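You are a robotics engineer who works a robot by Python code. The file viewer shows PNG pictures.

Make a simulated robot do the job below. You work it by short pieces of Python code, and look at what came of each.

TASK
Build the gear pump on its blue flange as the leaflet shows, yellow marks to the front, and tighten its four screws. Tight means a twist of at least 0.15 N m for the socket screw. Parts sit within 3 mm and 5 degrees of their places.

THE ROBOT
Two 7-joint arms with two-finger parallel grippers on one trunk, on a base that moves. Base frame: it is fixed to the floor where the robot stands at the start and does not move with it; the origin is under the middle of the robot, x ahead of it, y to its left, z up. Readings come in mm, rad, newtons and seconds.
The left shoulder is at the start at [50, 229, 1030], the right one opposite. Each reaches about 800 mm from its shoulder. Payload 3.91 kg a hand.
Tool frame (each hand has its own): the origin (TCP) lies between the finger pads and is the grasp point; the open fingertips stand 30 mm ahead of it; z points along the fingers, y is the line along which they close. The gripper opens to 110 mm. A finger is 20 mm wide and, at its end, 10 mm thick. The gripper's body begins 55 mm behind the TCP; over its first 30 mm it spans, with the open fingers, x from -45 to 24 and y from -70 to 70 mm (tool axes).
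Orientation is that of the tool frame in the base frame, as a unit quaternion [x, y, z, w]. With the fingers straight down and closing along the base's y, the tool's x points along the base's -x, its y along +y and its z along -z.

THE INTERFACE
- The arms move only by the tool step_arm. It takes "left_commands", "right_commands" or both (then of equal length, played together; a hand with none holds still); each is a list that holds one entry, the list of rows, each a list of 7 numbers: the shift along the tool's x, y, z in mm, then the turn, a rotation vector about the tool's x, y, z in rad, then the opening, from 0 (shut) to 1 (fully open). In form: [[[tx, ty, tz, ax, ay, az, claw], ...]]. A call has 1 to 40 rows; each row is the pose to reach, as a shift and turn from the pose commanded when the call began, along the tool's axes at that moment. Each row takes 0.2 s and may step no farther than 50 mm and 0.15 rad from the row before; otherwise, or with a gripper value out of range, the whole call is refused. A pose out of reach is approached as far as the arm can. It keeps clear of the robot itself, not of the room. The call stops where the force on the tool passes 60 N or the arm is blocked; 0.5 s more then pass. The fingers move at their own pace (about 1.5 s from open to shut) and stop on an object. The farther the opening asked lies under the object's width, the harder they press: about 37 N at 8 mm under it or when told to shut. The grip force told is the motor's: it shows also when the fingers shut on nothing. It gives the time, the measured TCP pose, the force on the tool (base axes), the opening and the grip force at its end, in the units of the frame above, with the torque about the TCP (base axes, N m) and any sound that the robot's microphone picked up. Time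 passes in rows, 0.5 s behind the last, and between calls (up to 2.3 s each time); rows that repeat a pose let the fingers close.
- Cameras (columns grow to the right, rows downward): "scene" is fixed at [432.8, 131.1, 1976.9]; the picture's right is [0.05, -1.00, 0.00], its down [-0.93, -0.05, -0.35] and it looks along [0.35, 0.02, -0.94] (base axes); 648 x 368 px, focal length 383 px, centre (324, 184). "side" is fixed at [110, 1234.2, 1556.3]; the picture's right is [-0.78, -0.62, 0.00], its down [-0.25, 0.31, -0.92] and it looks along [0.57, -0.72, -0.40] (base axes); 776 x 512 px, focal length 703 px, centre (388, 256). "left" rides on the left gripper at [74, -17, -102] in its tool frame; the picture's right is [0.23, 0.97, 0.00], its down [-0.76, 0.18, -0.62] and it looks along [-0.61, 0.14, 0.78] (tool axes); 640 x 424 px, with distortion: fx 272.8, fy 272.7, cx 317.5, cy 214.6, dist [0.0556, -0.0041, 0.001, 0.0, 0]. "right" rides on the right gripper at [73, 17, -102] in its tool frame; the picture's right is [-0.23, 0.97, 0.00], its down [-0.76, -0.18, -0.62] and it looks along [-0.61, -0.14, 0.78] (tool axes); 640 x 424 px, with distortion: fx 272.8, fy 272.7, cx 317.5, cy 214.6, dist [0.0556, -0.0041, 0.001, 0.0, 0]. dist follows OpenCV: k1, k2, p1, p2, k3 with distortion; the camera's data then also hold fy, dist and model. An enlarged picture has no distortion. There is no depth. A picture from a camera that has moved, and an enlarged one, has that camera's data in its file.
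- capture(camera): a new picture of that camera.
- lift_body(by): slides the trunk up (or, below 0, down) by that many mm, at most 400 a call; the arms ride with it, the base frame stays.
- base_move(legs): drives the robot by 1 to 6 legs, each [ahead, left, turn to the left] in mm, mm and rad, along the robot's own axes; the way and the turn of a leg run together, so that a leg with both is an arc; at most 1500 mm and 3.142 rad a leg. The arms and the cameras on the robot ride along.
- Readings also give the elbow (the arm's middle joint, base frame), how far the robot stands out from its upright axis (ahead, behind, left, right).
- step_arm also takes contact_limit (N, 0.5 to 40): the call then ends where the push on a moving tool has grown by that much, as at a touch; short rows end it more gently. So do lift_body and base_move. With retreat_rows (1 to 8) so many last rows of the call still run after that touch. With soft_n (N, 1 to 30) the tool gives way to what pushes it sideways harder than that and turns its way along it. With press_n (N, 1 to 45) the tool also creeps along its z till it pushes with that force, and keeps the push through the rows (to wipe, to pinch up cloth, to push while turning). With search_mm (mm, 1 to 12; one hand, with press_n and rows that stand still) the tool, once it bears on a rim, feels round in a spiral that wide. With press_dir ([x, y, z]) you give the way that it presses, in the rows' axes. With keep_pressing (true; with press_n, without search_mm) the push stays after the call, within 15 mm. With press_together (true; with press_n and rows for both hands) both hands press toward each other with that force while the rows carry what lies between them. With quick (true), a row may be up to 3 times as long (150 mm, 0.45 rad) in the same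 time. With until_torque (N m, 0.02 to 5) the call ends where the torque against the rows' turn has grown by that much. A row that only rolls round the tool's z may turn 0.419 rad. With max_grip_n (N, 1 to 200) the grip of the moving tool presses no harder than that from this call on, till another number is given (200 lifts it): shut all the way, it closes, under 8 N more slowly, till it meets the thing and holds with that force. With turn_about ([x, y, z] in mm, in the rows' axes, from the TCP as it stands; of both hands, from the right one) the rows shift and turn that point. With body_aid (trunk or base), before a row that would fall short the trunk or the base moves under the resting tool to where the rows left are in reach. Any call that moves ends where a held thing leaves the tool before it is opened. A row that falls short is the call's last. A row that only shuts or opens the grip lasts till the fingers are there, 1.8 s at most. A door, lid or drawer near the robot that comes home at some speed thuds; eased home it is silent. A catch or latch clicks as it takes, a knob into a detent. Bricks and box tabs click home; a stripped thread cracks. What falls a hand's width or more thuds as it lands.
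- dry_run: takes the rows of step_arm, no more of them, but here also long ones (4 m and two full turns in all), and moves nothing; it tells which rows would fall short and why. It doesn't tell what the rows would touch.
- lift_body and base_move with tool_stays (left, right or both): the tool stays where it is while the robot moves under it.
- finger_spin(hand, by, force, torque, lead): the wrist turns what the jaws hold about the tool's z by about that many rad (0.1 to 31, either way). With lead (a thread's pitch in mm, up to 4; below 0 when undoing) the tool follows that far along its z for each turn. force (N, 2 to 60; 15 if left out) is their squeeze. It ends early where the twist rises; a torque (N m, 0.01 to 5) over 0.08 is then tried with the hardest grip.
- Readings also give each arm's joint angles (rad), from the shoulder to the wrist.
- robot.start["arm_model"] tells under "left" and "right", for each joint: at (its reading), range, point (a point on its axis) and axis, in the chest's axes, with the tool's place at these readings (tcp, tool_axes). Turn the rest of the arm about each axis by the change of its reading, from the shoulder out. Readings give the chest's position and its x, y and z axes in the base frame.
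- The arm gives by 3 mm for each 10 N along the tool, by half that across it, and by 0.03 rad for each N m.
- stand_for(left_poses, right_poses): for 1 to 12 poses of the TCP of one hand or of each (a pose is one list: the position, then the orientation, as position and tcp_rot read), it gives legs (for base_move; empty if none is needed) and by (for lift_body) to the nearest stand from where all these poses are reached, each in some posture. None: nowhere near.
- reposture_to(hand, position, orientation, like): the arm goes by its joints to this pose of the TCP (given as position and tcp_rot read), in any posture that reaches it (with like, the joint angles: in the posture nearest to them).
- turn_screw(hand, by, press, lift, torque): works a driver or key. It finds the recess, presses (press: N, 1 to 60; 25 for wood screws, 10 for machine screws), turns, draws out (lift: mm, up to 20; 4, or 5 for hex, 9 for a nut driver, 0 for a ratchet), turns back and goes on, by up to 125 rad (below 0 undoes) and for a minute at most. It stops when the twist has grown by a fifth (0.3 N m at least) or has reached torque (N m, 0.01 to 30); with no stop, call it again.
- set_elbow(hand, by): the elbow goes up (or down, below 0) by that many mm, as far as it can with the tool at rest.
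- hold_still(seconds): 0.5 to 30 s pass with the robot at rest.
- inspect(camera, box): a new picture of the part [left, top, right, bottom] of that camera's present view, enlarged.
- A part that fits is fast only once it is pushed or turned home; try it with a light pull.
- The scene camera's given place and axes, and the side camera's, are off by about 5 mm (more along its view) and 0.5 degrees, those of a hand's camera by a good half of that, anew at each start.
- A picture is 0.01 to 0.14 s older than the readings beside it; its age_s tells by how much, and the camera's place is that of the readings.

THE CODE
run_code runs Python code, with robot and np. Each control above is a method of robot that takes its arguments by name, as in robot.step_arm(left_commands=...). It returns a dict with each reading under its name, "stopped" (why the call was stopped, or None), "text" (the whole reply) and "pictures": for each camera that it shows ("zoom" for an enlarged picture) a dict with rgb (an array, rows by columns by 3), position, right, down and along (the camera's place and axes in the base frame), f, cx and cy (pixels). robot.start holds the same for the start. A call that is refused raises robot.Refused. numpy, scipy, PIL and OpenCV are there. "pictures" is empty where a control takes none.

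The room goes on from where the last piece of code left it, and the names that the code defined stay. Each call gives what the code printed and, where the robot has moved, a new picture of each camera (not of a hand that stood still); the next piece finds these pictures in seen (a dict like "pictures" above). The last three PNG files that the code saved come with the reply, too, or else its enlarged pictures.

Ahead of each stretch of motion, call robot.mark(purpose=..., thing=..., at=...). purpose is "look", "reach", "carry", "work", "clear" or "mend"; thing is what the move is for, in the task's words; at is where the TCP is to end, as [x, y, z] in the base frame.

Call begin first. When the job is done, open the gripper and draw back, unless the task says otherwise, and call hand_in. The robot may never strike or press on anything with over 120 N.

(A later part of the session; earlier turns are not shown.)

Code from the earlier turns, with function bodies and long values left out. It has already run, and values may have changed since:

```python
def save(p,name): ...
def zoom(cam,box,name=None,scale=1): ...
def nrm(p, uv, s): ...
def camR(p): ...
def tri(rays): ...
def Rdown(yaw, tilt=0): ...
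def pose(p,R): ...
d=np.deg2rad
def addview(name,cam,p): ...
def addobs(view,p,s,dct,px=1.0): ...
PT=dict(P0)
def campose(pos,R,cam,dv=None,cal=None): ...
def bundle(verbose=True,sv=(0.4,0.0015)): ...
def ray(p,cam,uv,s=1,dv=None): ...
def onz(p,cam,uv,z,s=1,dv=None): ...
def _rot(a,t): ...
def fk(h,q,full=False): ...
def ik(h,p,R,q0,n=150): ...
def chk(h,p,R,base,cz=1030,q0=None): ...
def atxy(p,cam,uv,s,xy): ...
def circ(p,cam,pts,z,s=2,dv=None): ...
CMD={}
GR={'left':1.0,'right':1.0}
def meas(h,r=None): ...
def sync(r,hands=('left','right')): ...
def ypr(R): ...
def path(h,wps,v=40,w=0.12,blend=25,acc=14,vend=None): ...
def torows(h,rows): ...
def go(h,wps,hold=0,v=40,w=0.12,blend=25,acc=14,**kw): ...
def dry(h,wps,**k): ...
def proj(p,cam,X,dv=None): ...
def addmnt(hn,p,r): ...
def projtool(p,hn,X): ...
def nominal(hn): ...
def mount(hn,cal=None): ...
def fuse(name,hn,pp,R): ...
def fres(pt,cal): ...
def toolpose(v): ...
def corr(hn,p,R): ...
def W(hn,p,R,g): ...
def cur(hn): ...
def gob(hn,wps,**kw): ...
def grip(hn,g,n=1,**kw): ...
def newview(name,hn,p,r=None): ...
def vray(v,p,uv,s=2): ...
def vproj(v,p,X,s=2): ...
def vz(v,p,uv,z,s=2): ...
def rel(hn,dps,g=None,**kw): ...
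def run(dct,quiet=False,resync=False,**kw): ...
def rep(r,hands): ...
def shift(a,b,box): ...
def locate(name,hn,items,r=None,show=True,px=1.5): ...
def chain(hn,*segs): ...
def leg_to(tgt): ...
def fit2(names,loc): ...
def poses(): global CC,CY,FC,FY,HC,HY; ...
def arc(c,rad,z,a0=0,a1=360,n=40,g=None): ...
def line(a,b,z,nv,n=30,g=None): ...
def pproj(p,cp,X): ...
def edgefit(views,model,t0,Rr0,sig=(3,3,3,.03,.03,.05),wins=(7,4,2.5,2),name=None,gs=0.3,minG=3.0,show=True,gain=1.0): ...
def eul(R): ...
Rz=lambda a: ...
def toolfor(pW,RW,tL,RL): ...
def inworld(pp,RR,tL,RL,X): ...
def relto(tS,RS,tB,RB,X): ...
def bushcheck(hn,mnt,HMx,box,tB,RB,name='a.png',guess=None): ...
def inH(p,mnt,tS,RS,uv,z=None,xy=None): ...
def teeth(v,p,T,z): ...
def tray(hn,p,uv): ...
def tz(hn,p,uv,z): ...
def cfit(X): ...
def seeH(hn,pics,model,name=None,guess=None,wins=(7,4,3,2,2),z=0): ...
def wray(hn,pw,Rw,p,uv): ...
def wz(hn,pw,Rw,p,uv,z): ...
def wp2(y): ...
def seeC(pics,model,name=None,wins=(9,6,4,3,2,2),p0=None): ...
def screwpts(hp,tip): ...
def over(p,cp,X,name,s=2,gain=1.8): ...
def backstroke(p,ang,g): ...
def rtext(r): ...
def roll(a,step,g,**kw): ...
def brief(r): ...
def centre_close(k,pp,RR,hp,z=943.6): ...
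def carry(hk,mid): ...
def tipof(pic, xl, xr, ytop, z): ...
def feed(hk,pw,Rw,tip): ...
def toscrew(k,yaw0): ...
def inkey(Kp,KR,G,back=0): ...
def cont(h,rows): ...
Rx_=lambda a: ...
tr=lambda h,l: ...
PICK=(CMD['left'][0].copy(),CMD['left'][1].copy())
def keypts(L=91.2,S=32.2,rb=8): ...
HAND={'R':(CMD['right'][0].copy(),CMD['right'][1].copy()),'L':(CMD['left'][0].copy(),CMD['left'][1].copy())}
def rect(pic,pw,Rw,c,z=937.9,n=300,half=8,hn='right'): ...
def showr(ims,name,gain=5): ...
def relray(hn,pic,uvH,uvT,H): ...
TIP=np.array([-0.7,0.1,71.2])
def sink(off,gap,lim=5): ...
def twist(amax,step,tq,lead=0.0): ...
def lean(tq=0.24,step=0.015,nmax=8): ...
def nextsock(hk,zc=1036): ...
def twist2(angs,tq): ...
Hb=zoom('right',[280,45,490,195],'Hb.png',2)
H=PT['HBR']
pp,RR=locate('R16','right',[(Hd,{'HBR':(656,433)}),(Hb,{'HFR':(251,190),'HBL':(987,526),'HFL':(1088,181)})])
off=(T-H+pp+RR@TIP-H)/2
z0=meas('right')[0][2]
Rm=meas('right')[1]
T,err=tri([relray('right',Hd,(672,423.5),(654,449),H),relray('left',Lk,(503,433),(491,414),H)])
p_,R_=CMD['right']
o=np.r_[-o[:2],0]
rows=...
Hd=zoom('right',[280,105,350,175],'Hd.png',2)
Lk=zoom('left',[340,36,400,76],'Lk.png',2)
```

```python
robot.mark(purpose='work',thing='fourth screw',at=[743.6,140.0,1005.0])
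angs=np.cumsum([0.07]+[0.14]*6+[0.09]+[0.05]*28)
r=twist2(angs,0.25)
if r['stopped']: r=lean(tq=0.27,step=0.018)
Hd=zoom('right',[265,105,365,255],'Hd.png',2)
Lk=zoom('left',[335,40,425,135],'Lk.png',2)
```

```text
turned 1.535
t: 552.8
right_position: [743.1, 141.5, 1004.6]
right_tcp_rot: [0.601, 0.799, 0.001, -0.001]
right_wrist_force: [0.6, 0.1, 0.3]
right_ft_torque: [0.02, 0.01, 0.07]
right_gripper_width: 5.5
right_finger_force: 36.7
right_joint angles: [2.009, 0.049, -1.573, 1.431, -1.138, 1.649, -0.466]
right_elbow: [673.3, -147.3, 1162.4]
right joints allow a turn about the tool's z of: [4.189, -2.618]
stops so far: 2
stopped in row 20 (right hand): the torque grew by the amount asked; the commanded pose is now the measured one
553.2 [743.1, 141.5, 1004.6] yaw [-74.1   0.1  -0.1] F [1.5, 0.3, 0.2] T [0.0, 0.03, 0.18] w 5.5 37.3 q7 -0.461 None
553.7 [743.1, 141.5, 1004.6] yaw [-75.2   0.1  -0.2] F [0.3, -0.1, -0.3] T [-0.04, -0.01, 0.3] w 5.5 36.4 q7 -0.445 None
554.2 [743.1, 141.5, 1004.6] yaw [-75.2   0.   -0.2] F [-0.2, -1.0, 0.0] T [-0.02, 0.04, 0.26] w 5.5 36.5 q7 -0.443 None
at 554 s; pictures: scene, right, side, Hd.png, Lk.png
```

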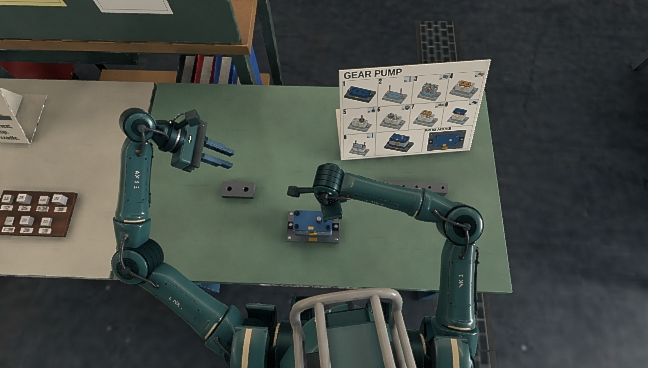

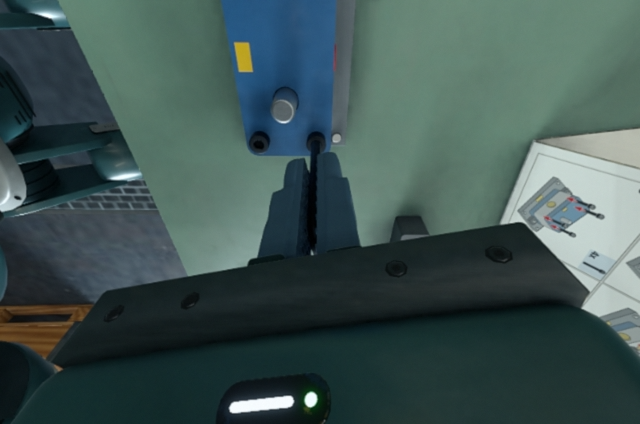

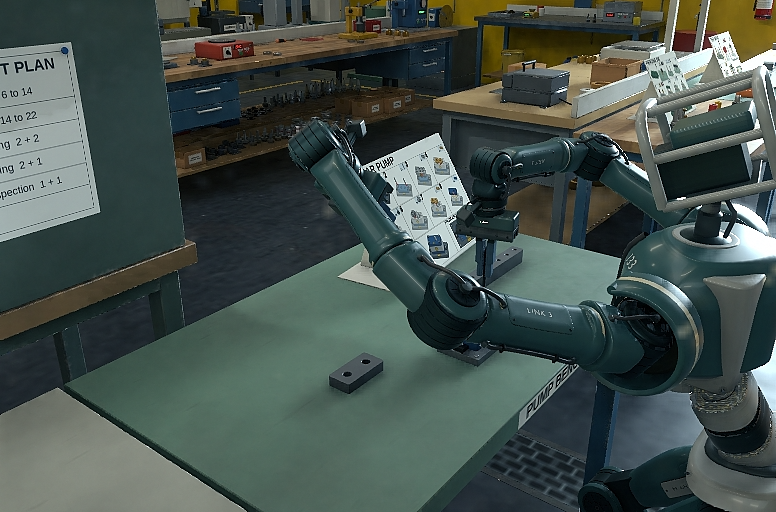

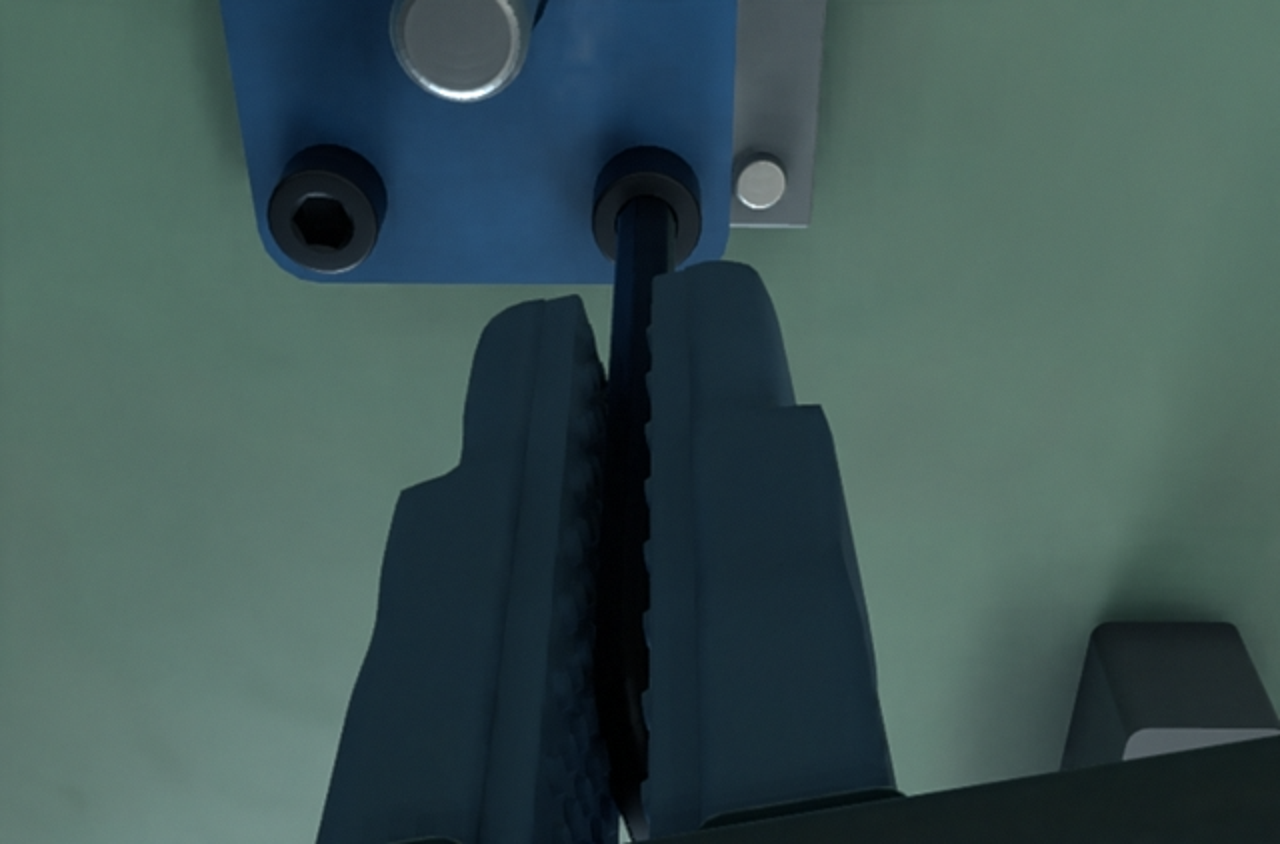

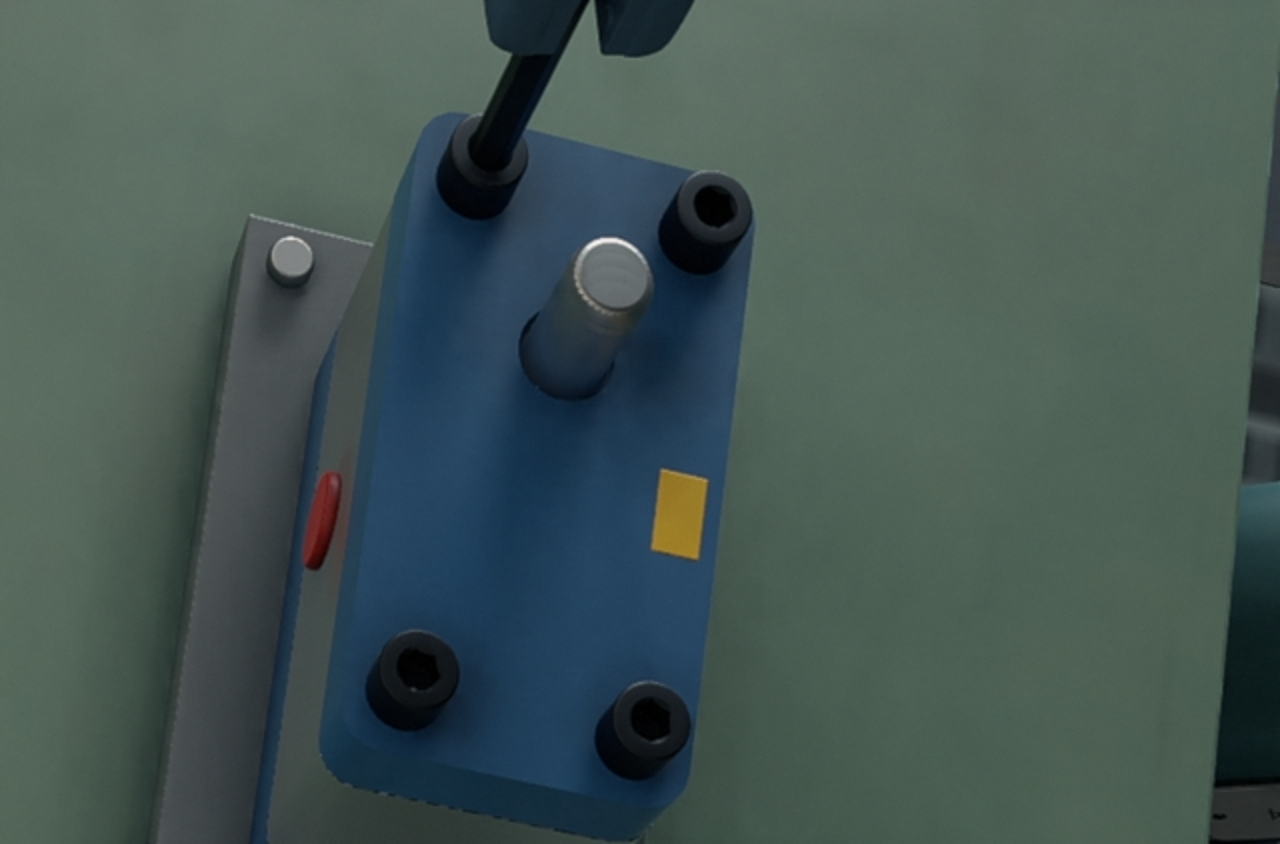

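```python
p_,R_=CMD['right'];Re=R_@Rz(-0.07);pH,RH=HAND['R']
robot.mark(purpose='carry',thing='hex key',at=pH.tolist())
rowsR=[(p_,Re,0),(p_+[0,0,3],Re,0),(p_+[0,0,8],Re,0)]
sv=CMD['right'];CMD['right']=rowsR[-1][:2]
rowsR+=chain('right',([(p_+[2,0,32],Rdown(d(-62)),0),(pH,RH,0)],dict(v=25,w=0.14,acc=9,blend=15)))
CMD['right']=sv
pL,RL=HAND['L']
rowsL=chain('left',([(pL-60*RL[:,2],RL,0.2),(pL+0.5*RL[:,2],RL,0.2)],dict(v=30,acc=9,blend=25)))
n=len(rowsR)+5;rowsL=[(CMD['left'][0],CMD['left'][1],GR['left'])]*(n-len(rowsL))+rowsL;rowsR+=[rowsR[-1]]*5
# clearance between the right camera / key tip and the left fingers and body
for (a,A,_),(b,B,_) in list(zip(rowsR,rowsL))[::2]:
    cam=a+A@[73,17,-102];tipw=a+A@TIP
    print(tipw.round(0),round(np.linalg.norm(cam-(b+B@[0,0,30]))),round(np.linalg.norm(cam-(b+B@[74,-17,-102]))),(B.T@(tipw-b)).round(0))
tx=robot.dry_run(left_commands=[cont('left',rowsL)],right_commands=[cont('right',rowsR)])['text'];print(n,tx)
if 'every row' in tx: r=run({'left':rowsL,'right':rowsR})
Rk=zoom('right',[270,95,390,195],'Rk.png',2)
Lk=zoom('left',[220,60,440,230],'Lk.png',2)
```

```text
[743. 141. 933.] 180 287 [ 19.  62. 347.]
[743. 141. 941.] 179 282 [ 25.  62. 341.]
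[745. 141. 960.] 182 275 [ 38.  60. 328.]
[758. 151. 972.] 203 284 [ 40.  47. 313.]
[770. 162. 981.] 228 302 [ 38.  35. 298.]
[779. 174. 992.] 254 323 [ 37.  26. 282.]
[ 787.  185. 1004.] 256 321 [ 29.  16. 241.]
[ 791.  193. 1015.] 231 287 [ 13.   7. 175.]
[ 792.  197. 1020.] 196 239 [ -5.   0. 114.]
[ 792.  197. 1020.] 174 191 [-15.  -2.  62.]
[ 792.  197. 1020.] 174 169 [-15.  -2.  32.]
22 every row is in reach
t=558.9 left p=[ 790.9  202.6 1049.4] ypr=[90.15 44.97  0.15] dev=[ 0.9 -1.4  0.5] F=[0.1, 0.9, -0.4] T=[0.0, 0.0, -0.01] w=21.7 g=0.2 q=[ 1.93  0.93 -1.56  1.74 -0.78  1.23 -0.74] cz=1033.6
t=558.9 right p=[ 792.2  146.8 1070.7] ypr=[ 0.3   0.12 44.77] dev=[0.6 0.6 0.2] F=[-0.8, -0.3, 0.0] T=[0.02, -0.02, -0.03] w=5.5 g=36.8 q=[ 1.68  0.32 -1.16  1.53 -1.22  1.27 -1.89] cz=1033.6
    ['stops so far: 2']
at 559 s; pictures: scene, right, left, side, Rk.png, Lk.png
```

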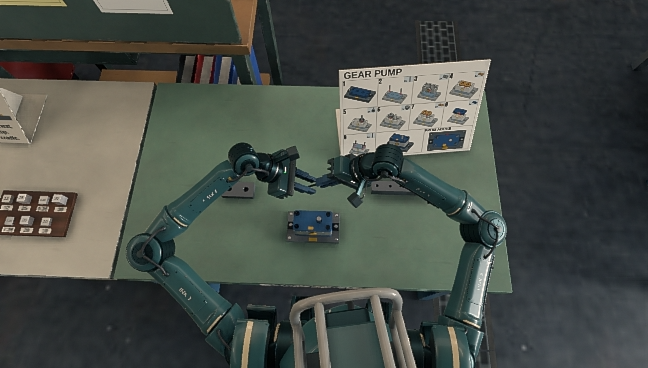

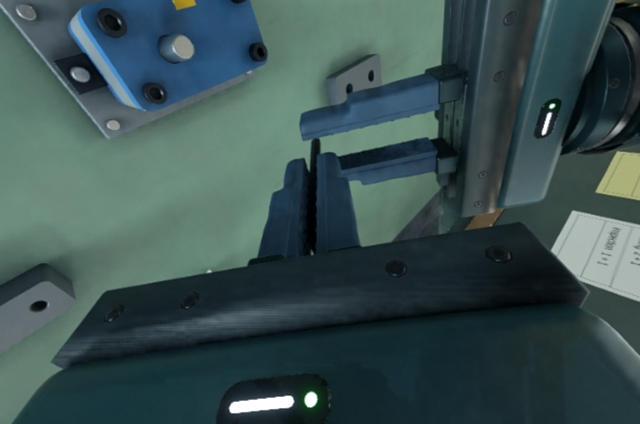

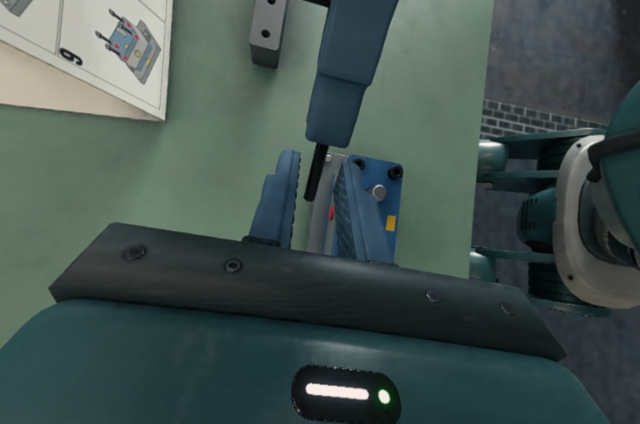

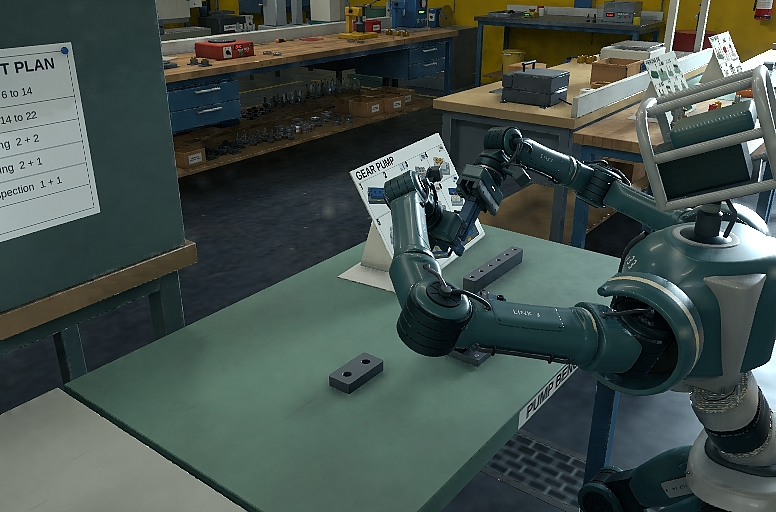

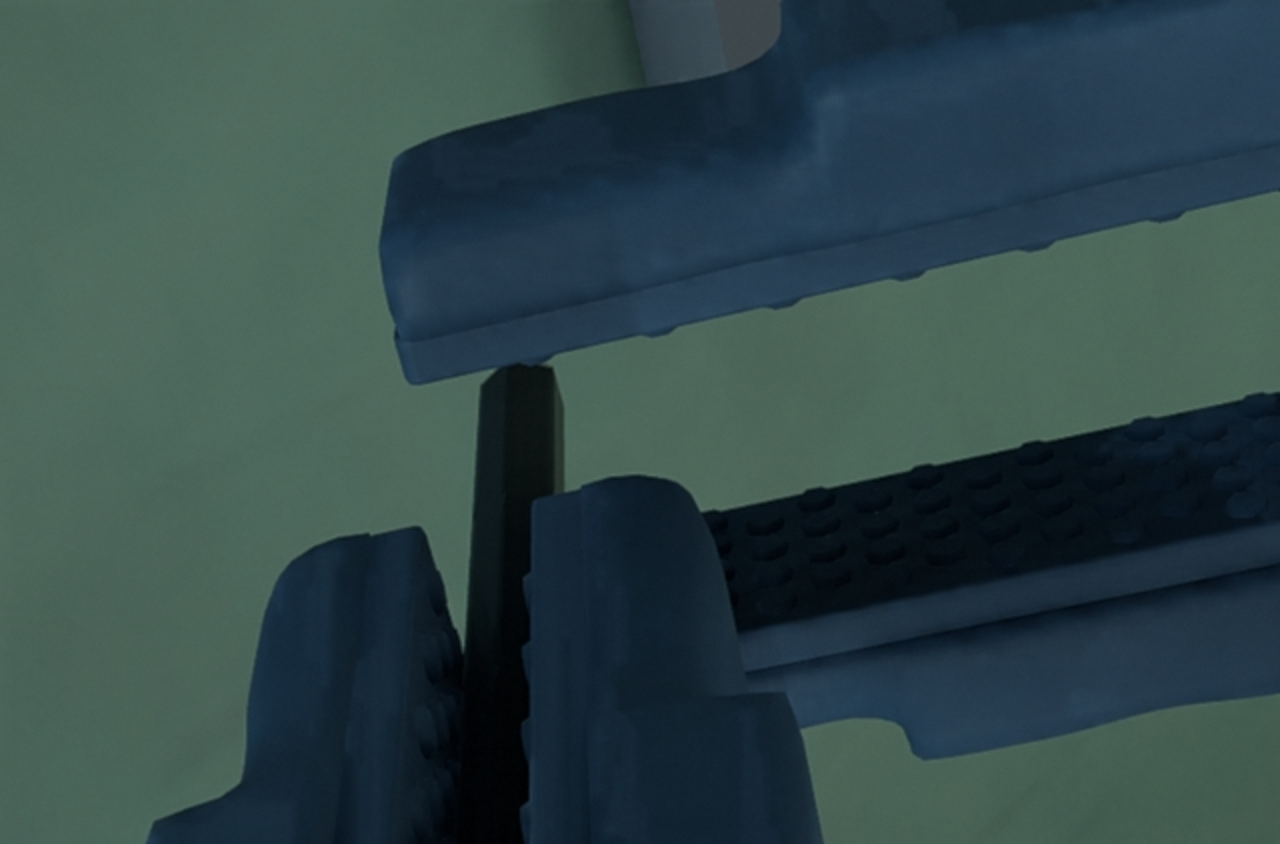

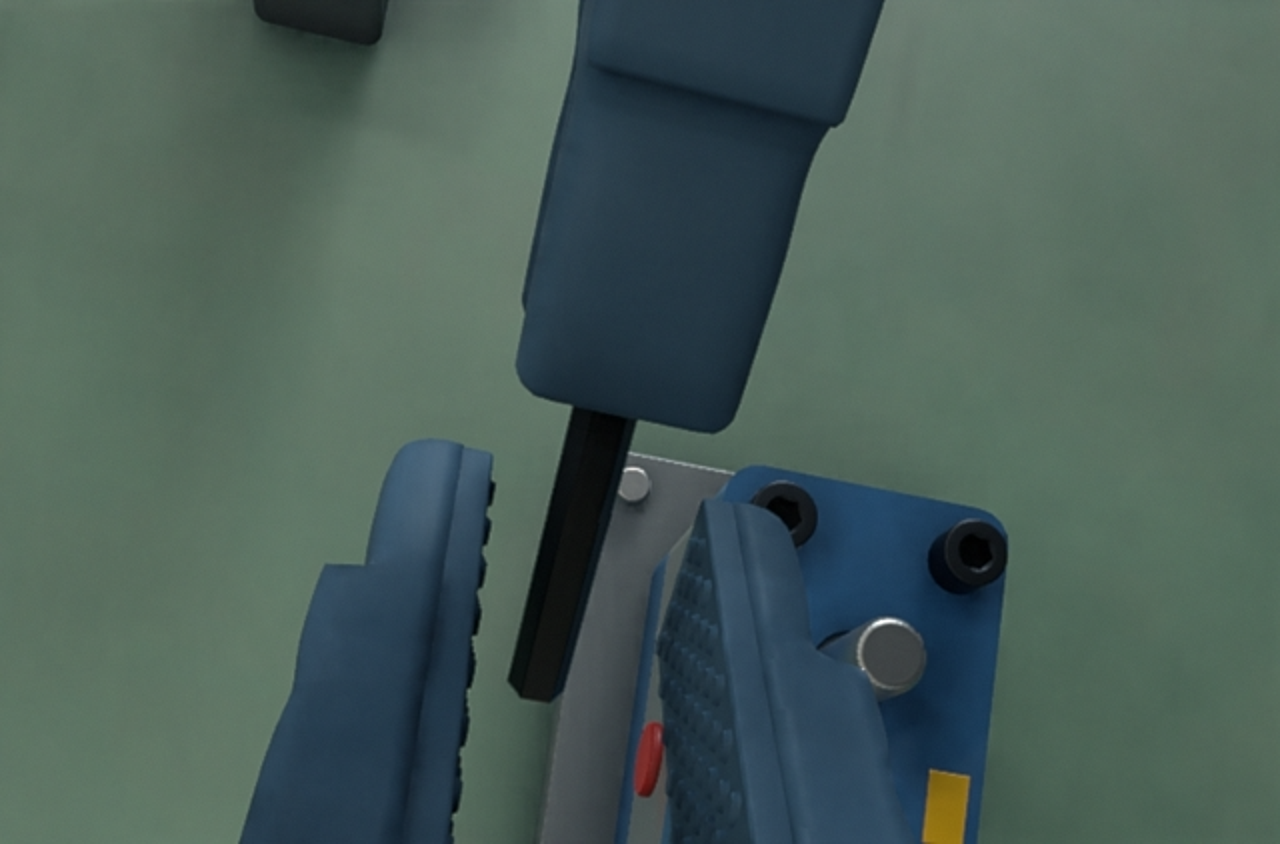

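```python
f=tz('right',Rk,(413,384),47.5);zk=30+f[1];tp=tz('left',Lk,(537,686),zk);print(f,zk,tp)
dl=np.array([tp[0]+13.3,tp[1],zk-26.9]);print('shift in left tool',dl)
p_,R_=CMD['left'];t=p_+R_@(dl*[0.5,0.85,0.85])
robot.mark(purpose='reach',thing='hex key',at=t.tolist())
r=run({'left':[((p_+t)/2,R_,0.19),(t,R_,0.16),(t,R_,0.14),(t,R_,0.0),(t,R_,0.0)]},max_grip_n=20);rep(r,['right'])
Rk=zoom('right',[270,95,390,195],'Rk.png',2)
Lk=zoom('left',[220,60,440,230],'Lk.png',2)
```

```text
[11.981 -4.306 47.5  ] 25.69436372064815 [-16.015  -1.473  25.694]
shift in left tool [-2.715 -1.473 -1.206]
t=561.0 left p=[ 791.3  205.1 1050.2] ypr=[90.49 44.97  0.11] dev=[ 0.  -0.5  1.5] F=[2.6, -0.6, 0.0] T=[0.02, 0.04, 0.07] w=5.9 g=18.8 q=[ 1.93  0.94 -1.56  1.74 -0.78  1.23 -0.74] cz=1033.6
    ['stops so far: 2']
t=561.0 right p=[ 791.9  146.9 1070.7] ypr=[ 0.55  0.14 44.77] dev=[0.3 0.7 0.2] F=[-1.3, 0.4, 0.3] T=[0.01, 0.02, 0.07] w=5.5 g=36.4 q=[ 1.68  0.32 -1.16  1.53 -1.22  1.27 -1.89] cz=1033.6
    ['stops so far: 2']
at 561 s; pictures: scene, left, side, Rk.png, Lk.png
```

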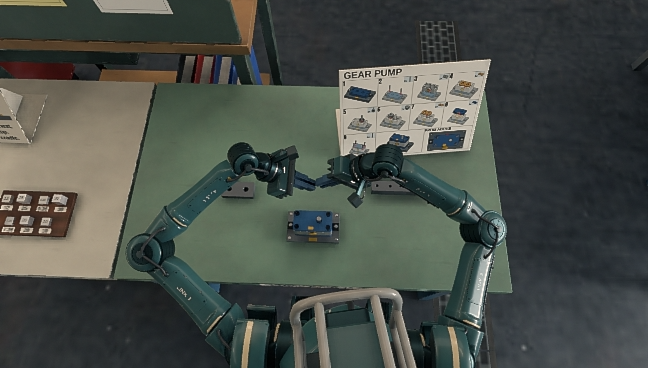

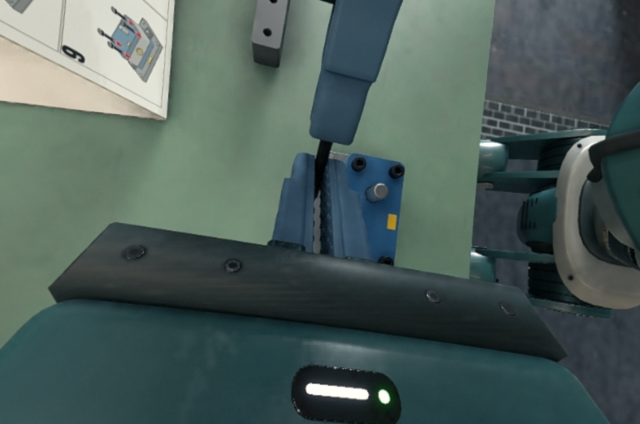

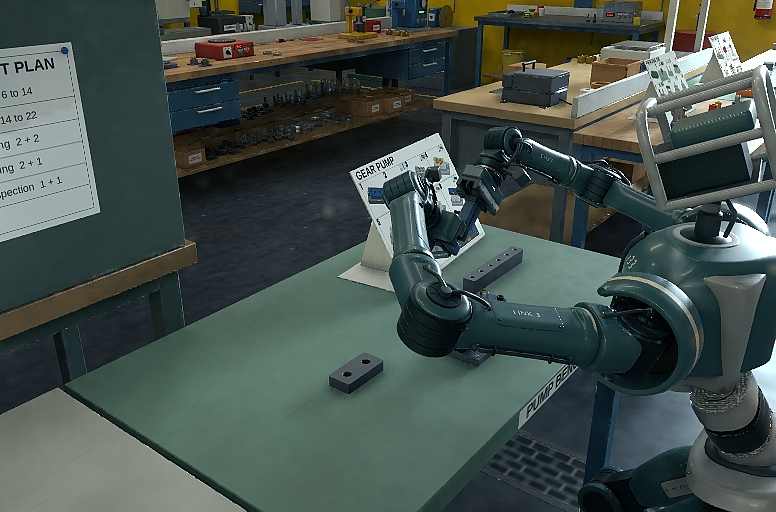

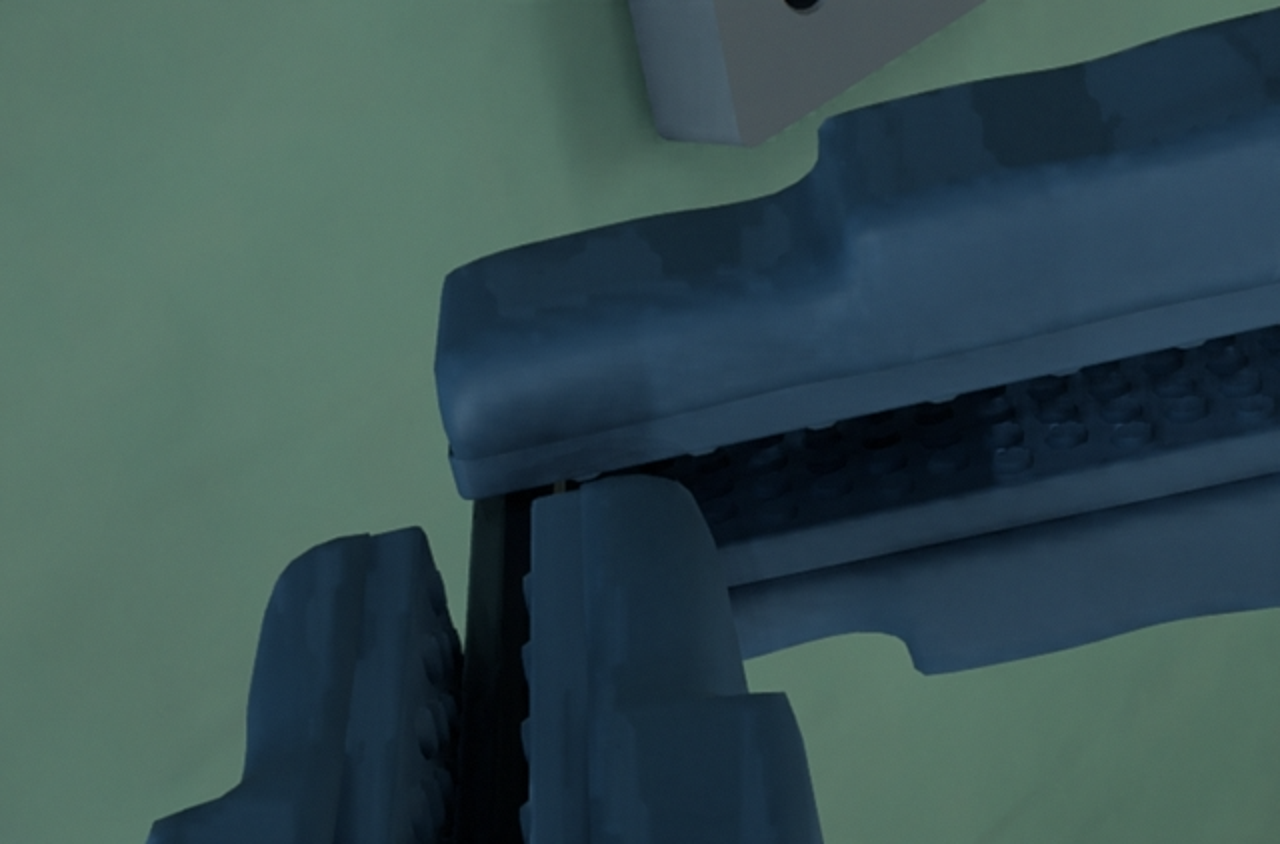

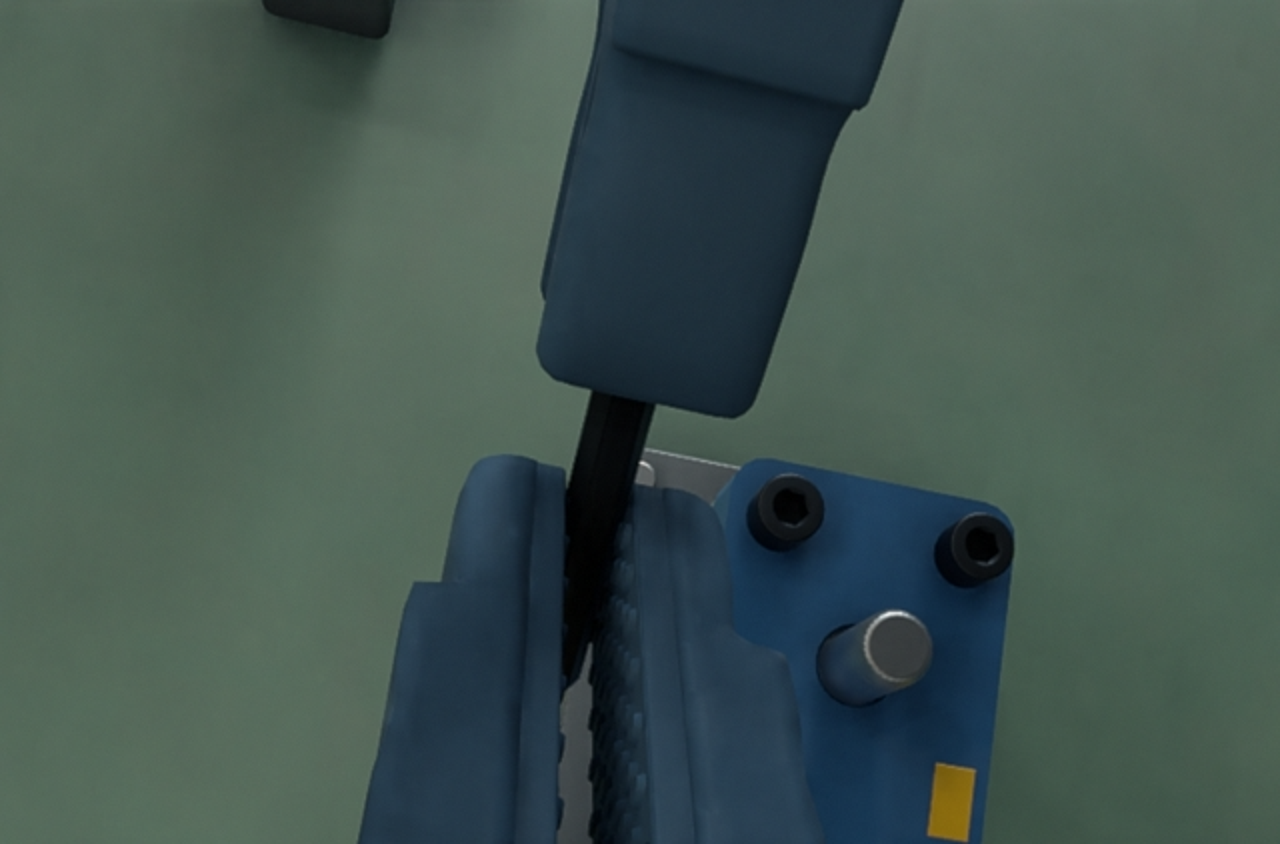

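```python
print(tz('right',Rk,(466,499),47.5))
robot.mark(purpose='clear',thing='hex key',at=[780,20,1180])
r=grip('right',0.2)
pR,RR_=CMD['right']
rowsR=chain('right',([(pR-85*RR_[:,2],RR_,0.2),(np.array([780,20,1180.]),RR_,0.3)],dict(v=25,acc=9,blend=15)))
pP,RP=PICK
rowsL=chain('left',([(pP+[0,0,45],RP,0),(pP+[0,0,7],RP,0)],dict(v=28,w=0.1,acc=8,blend=22)))
rowsL=[(CMD['left'][0],CMD['left'][1],0)]*5+rowsL
rowsR+=[rowsR[-1]]*(len(rowsL)-len(rowsR))
robot.mark(purpose='carry',thing='hex key',at=pP.tolist())
tx=robot.dry_run(left_commands=[cont('left',rowsL)],right_commands=[cont('right',rowsR)])['text'];print(len(rowsL),tx)
if 'every row' in tx and r['left_finger_force']>12: r=run({'left':rowsL,'right':rowsR})
Lk=zoom('left',[190,0,470,230],'Lk.png',2)
K3=zoom('side',[370,290,450,343],'K3.png',1.6)
```

```text
[ 2.839 -2.918 47.5  ]
t=561.8 right p=[ 790.9  146.2 1069.4] ypr=[ 0.55  0.14 44.77] dev=[-0.7  0.  -1.1] F=[-0.6, -0.1, 0.1] T=[0.01, 0.02, 0.02] w=21.6 g=0.0 q=[ 1.68  0.33 -1.16  1.53 -1.22  1.28 -1.89] cz=1033.6
    ['stops so far: 2']
18 every row is in reach
t=565.8 left p=[875.6 235.9 887.4] ypr=[103.07   0.14   0.18] dev=[-0.3 -0.5  0.3] F=[-0.4, 0.2, 0.3] T=[0.03, -0.01, 0.0] w=5.9 g=18.3 q=[ 1.92  0.52 -1.96  1.43 -1.24  1.41 -0.51] cz=1031.0
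t=565.8 right p=[ 781.4   20.2 1180.6] ypr=[ 0.36 -0.03 44.92] dev=[1.4 0.2 0.6] F=[-0.2, 0.2, 0.2] T=[-0.01, -0.02, -0.03] w=32.6 g=0.0 q=[ 1.85  0.53 -1.01  1.44 -1.    1.58 -1.97] cz=1031.0
    ['stops so far: 2']
at 566 s; pictures: scene, right, left, side, Lk.png, K3.png
```

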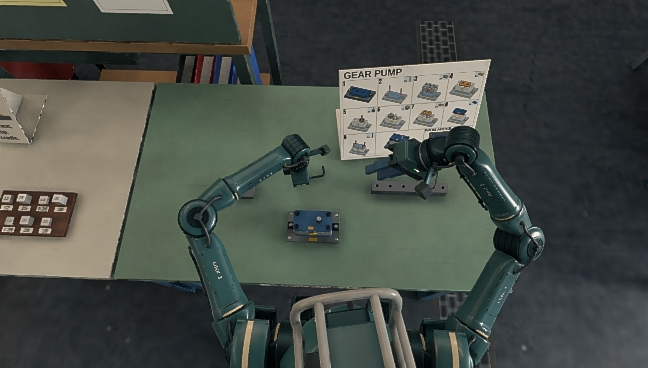

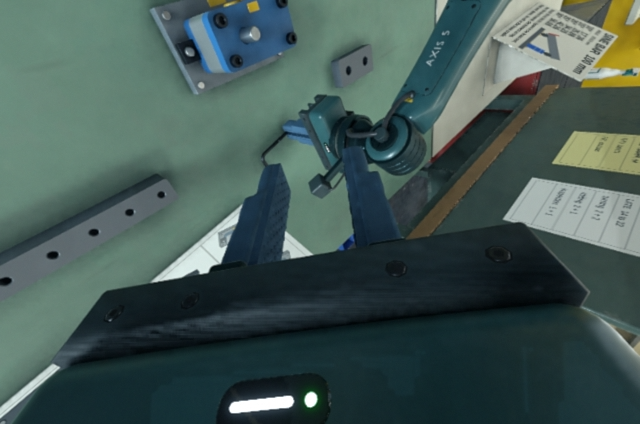

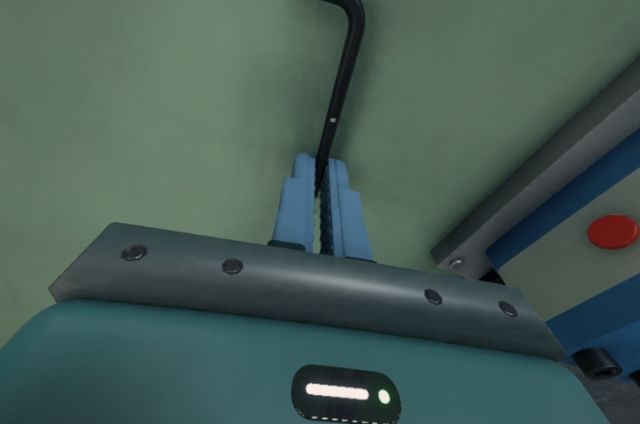

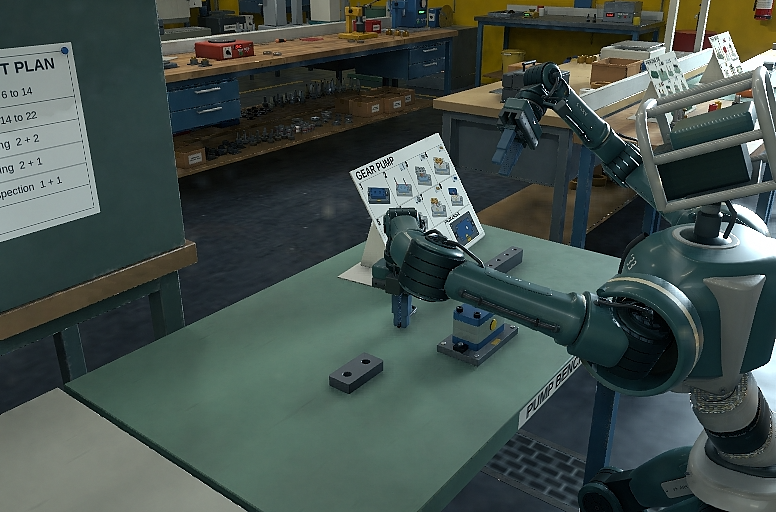

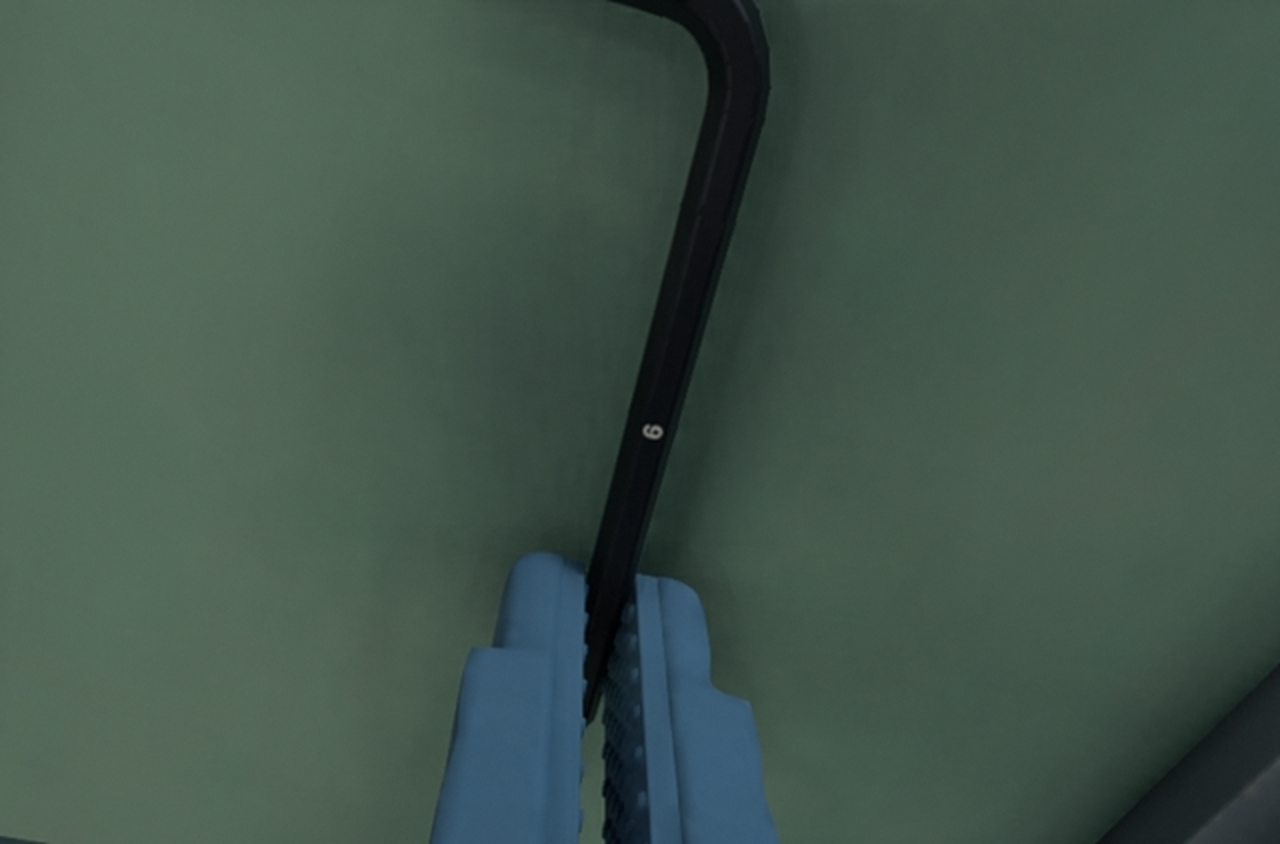

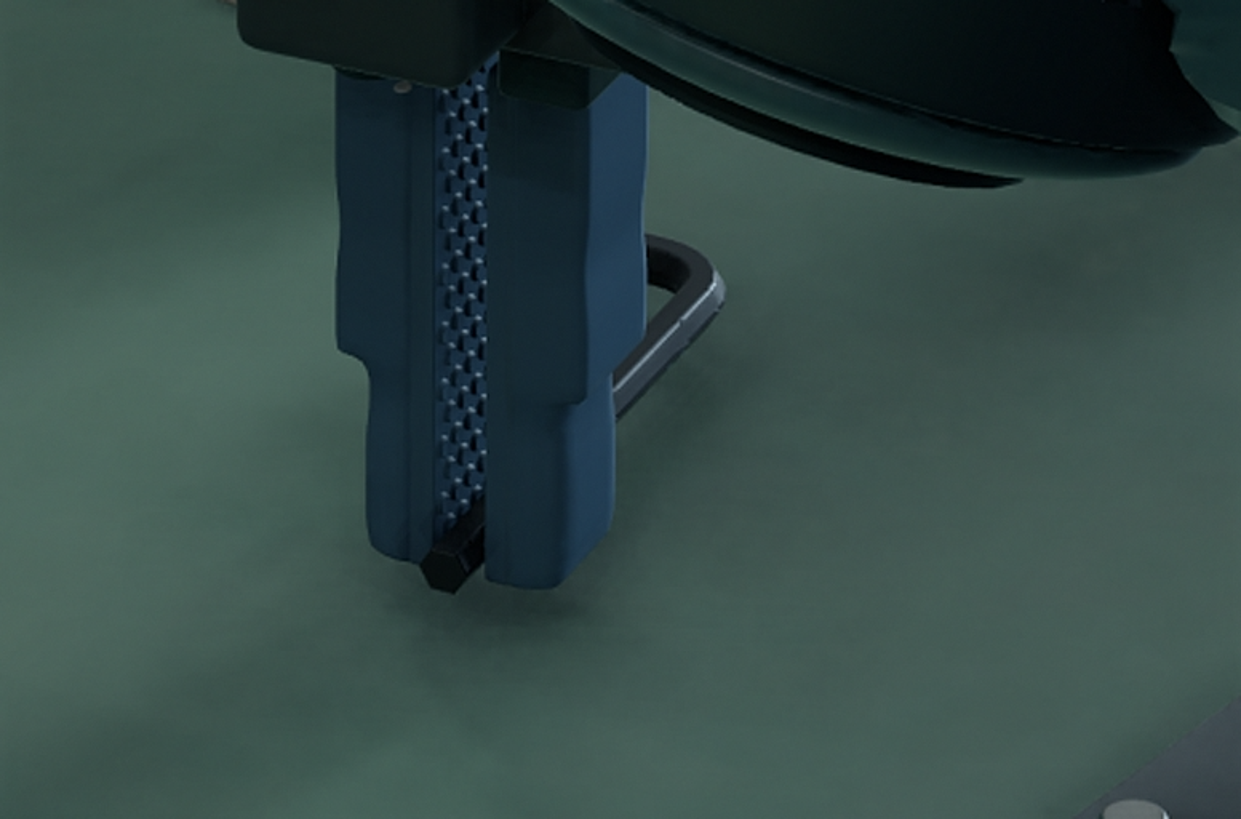

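```python
p_,R_=CMD['left']
r=run({'left':[(p_+[0,0,-z],R_,0) for z in (2.5,4.5,6,7,8,9,9.6)]},contact_limit=2.5)
if r['left_position'][2]<882.5:
    robot.mark(purpose='clear',thing='hex key',at=[810,390,1130])
    r=grip('left',0.18)
    p_,R_=CMD['left']
    r=go('left',[(p_+[0,0,45],R_,0.2),(np.array([810,390,1130.]),R_,0.4)],v=36,acc=10,blend=22)
F1=zoom('scene',[270,150,370,253],'F1.png',2)
F2=zoom('side',[385,280,535,375],'F2.png',1.6)
F3=zoom('right',[140,0,310,110],'F3.png',2)
```

```text
t=567.8 left p=[876.2 234.1 880.2] ypr=[103.07   0.14   0.18] dev=[ 0.3 -2.3  0. ] F=[0.6, 0.5, 0.5] T=[0.03, -0.01, 0.0] w=5.9 g=19.0 q=[ 1.91  0.52 -1.96  1.43 -1.25  1.4  -0.51] cz=1030.9
    ['stops so far: 2', "stopped in row 7 (left hand): the force on the tool changed by as much as was asked; the commanded pose now lies on the row's line, as far along as the tool got"]
t=568.4 left p=[876.  234.1 880.2] ypr=[103.07  -0.02   0.16] dev=[ 0.1 -2.3  0. ] F=[-0.7, -0.7, 0.3] T=[0.03, -0.01, 0.03] w=19.9 g=0.0 q=[ 1.91  0.52 -1.96  1.43 -1.25  1.4  -0.51] cz=1031.0
    ['stops so far: 2']
t=571.6 left p=[ 809.1  388.3 1129.2] ypr=[103.24   0.32   0.04] dev=[-0.9 -1.7 -0.8] F=[-0.2, -0.6, -0.3] T=[-0.01, 0.04, -0.01] w=44.4 g=0.1 q=[ 2.41  0.77 -1.96  1.29 -1.06  1.94 -0.83] cz=1030.5
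    ['stops so far: 2']
at 572 s; pictures: scene, left, side, F1.png, F2.png, F3.png
```

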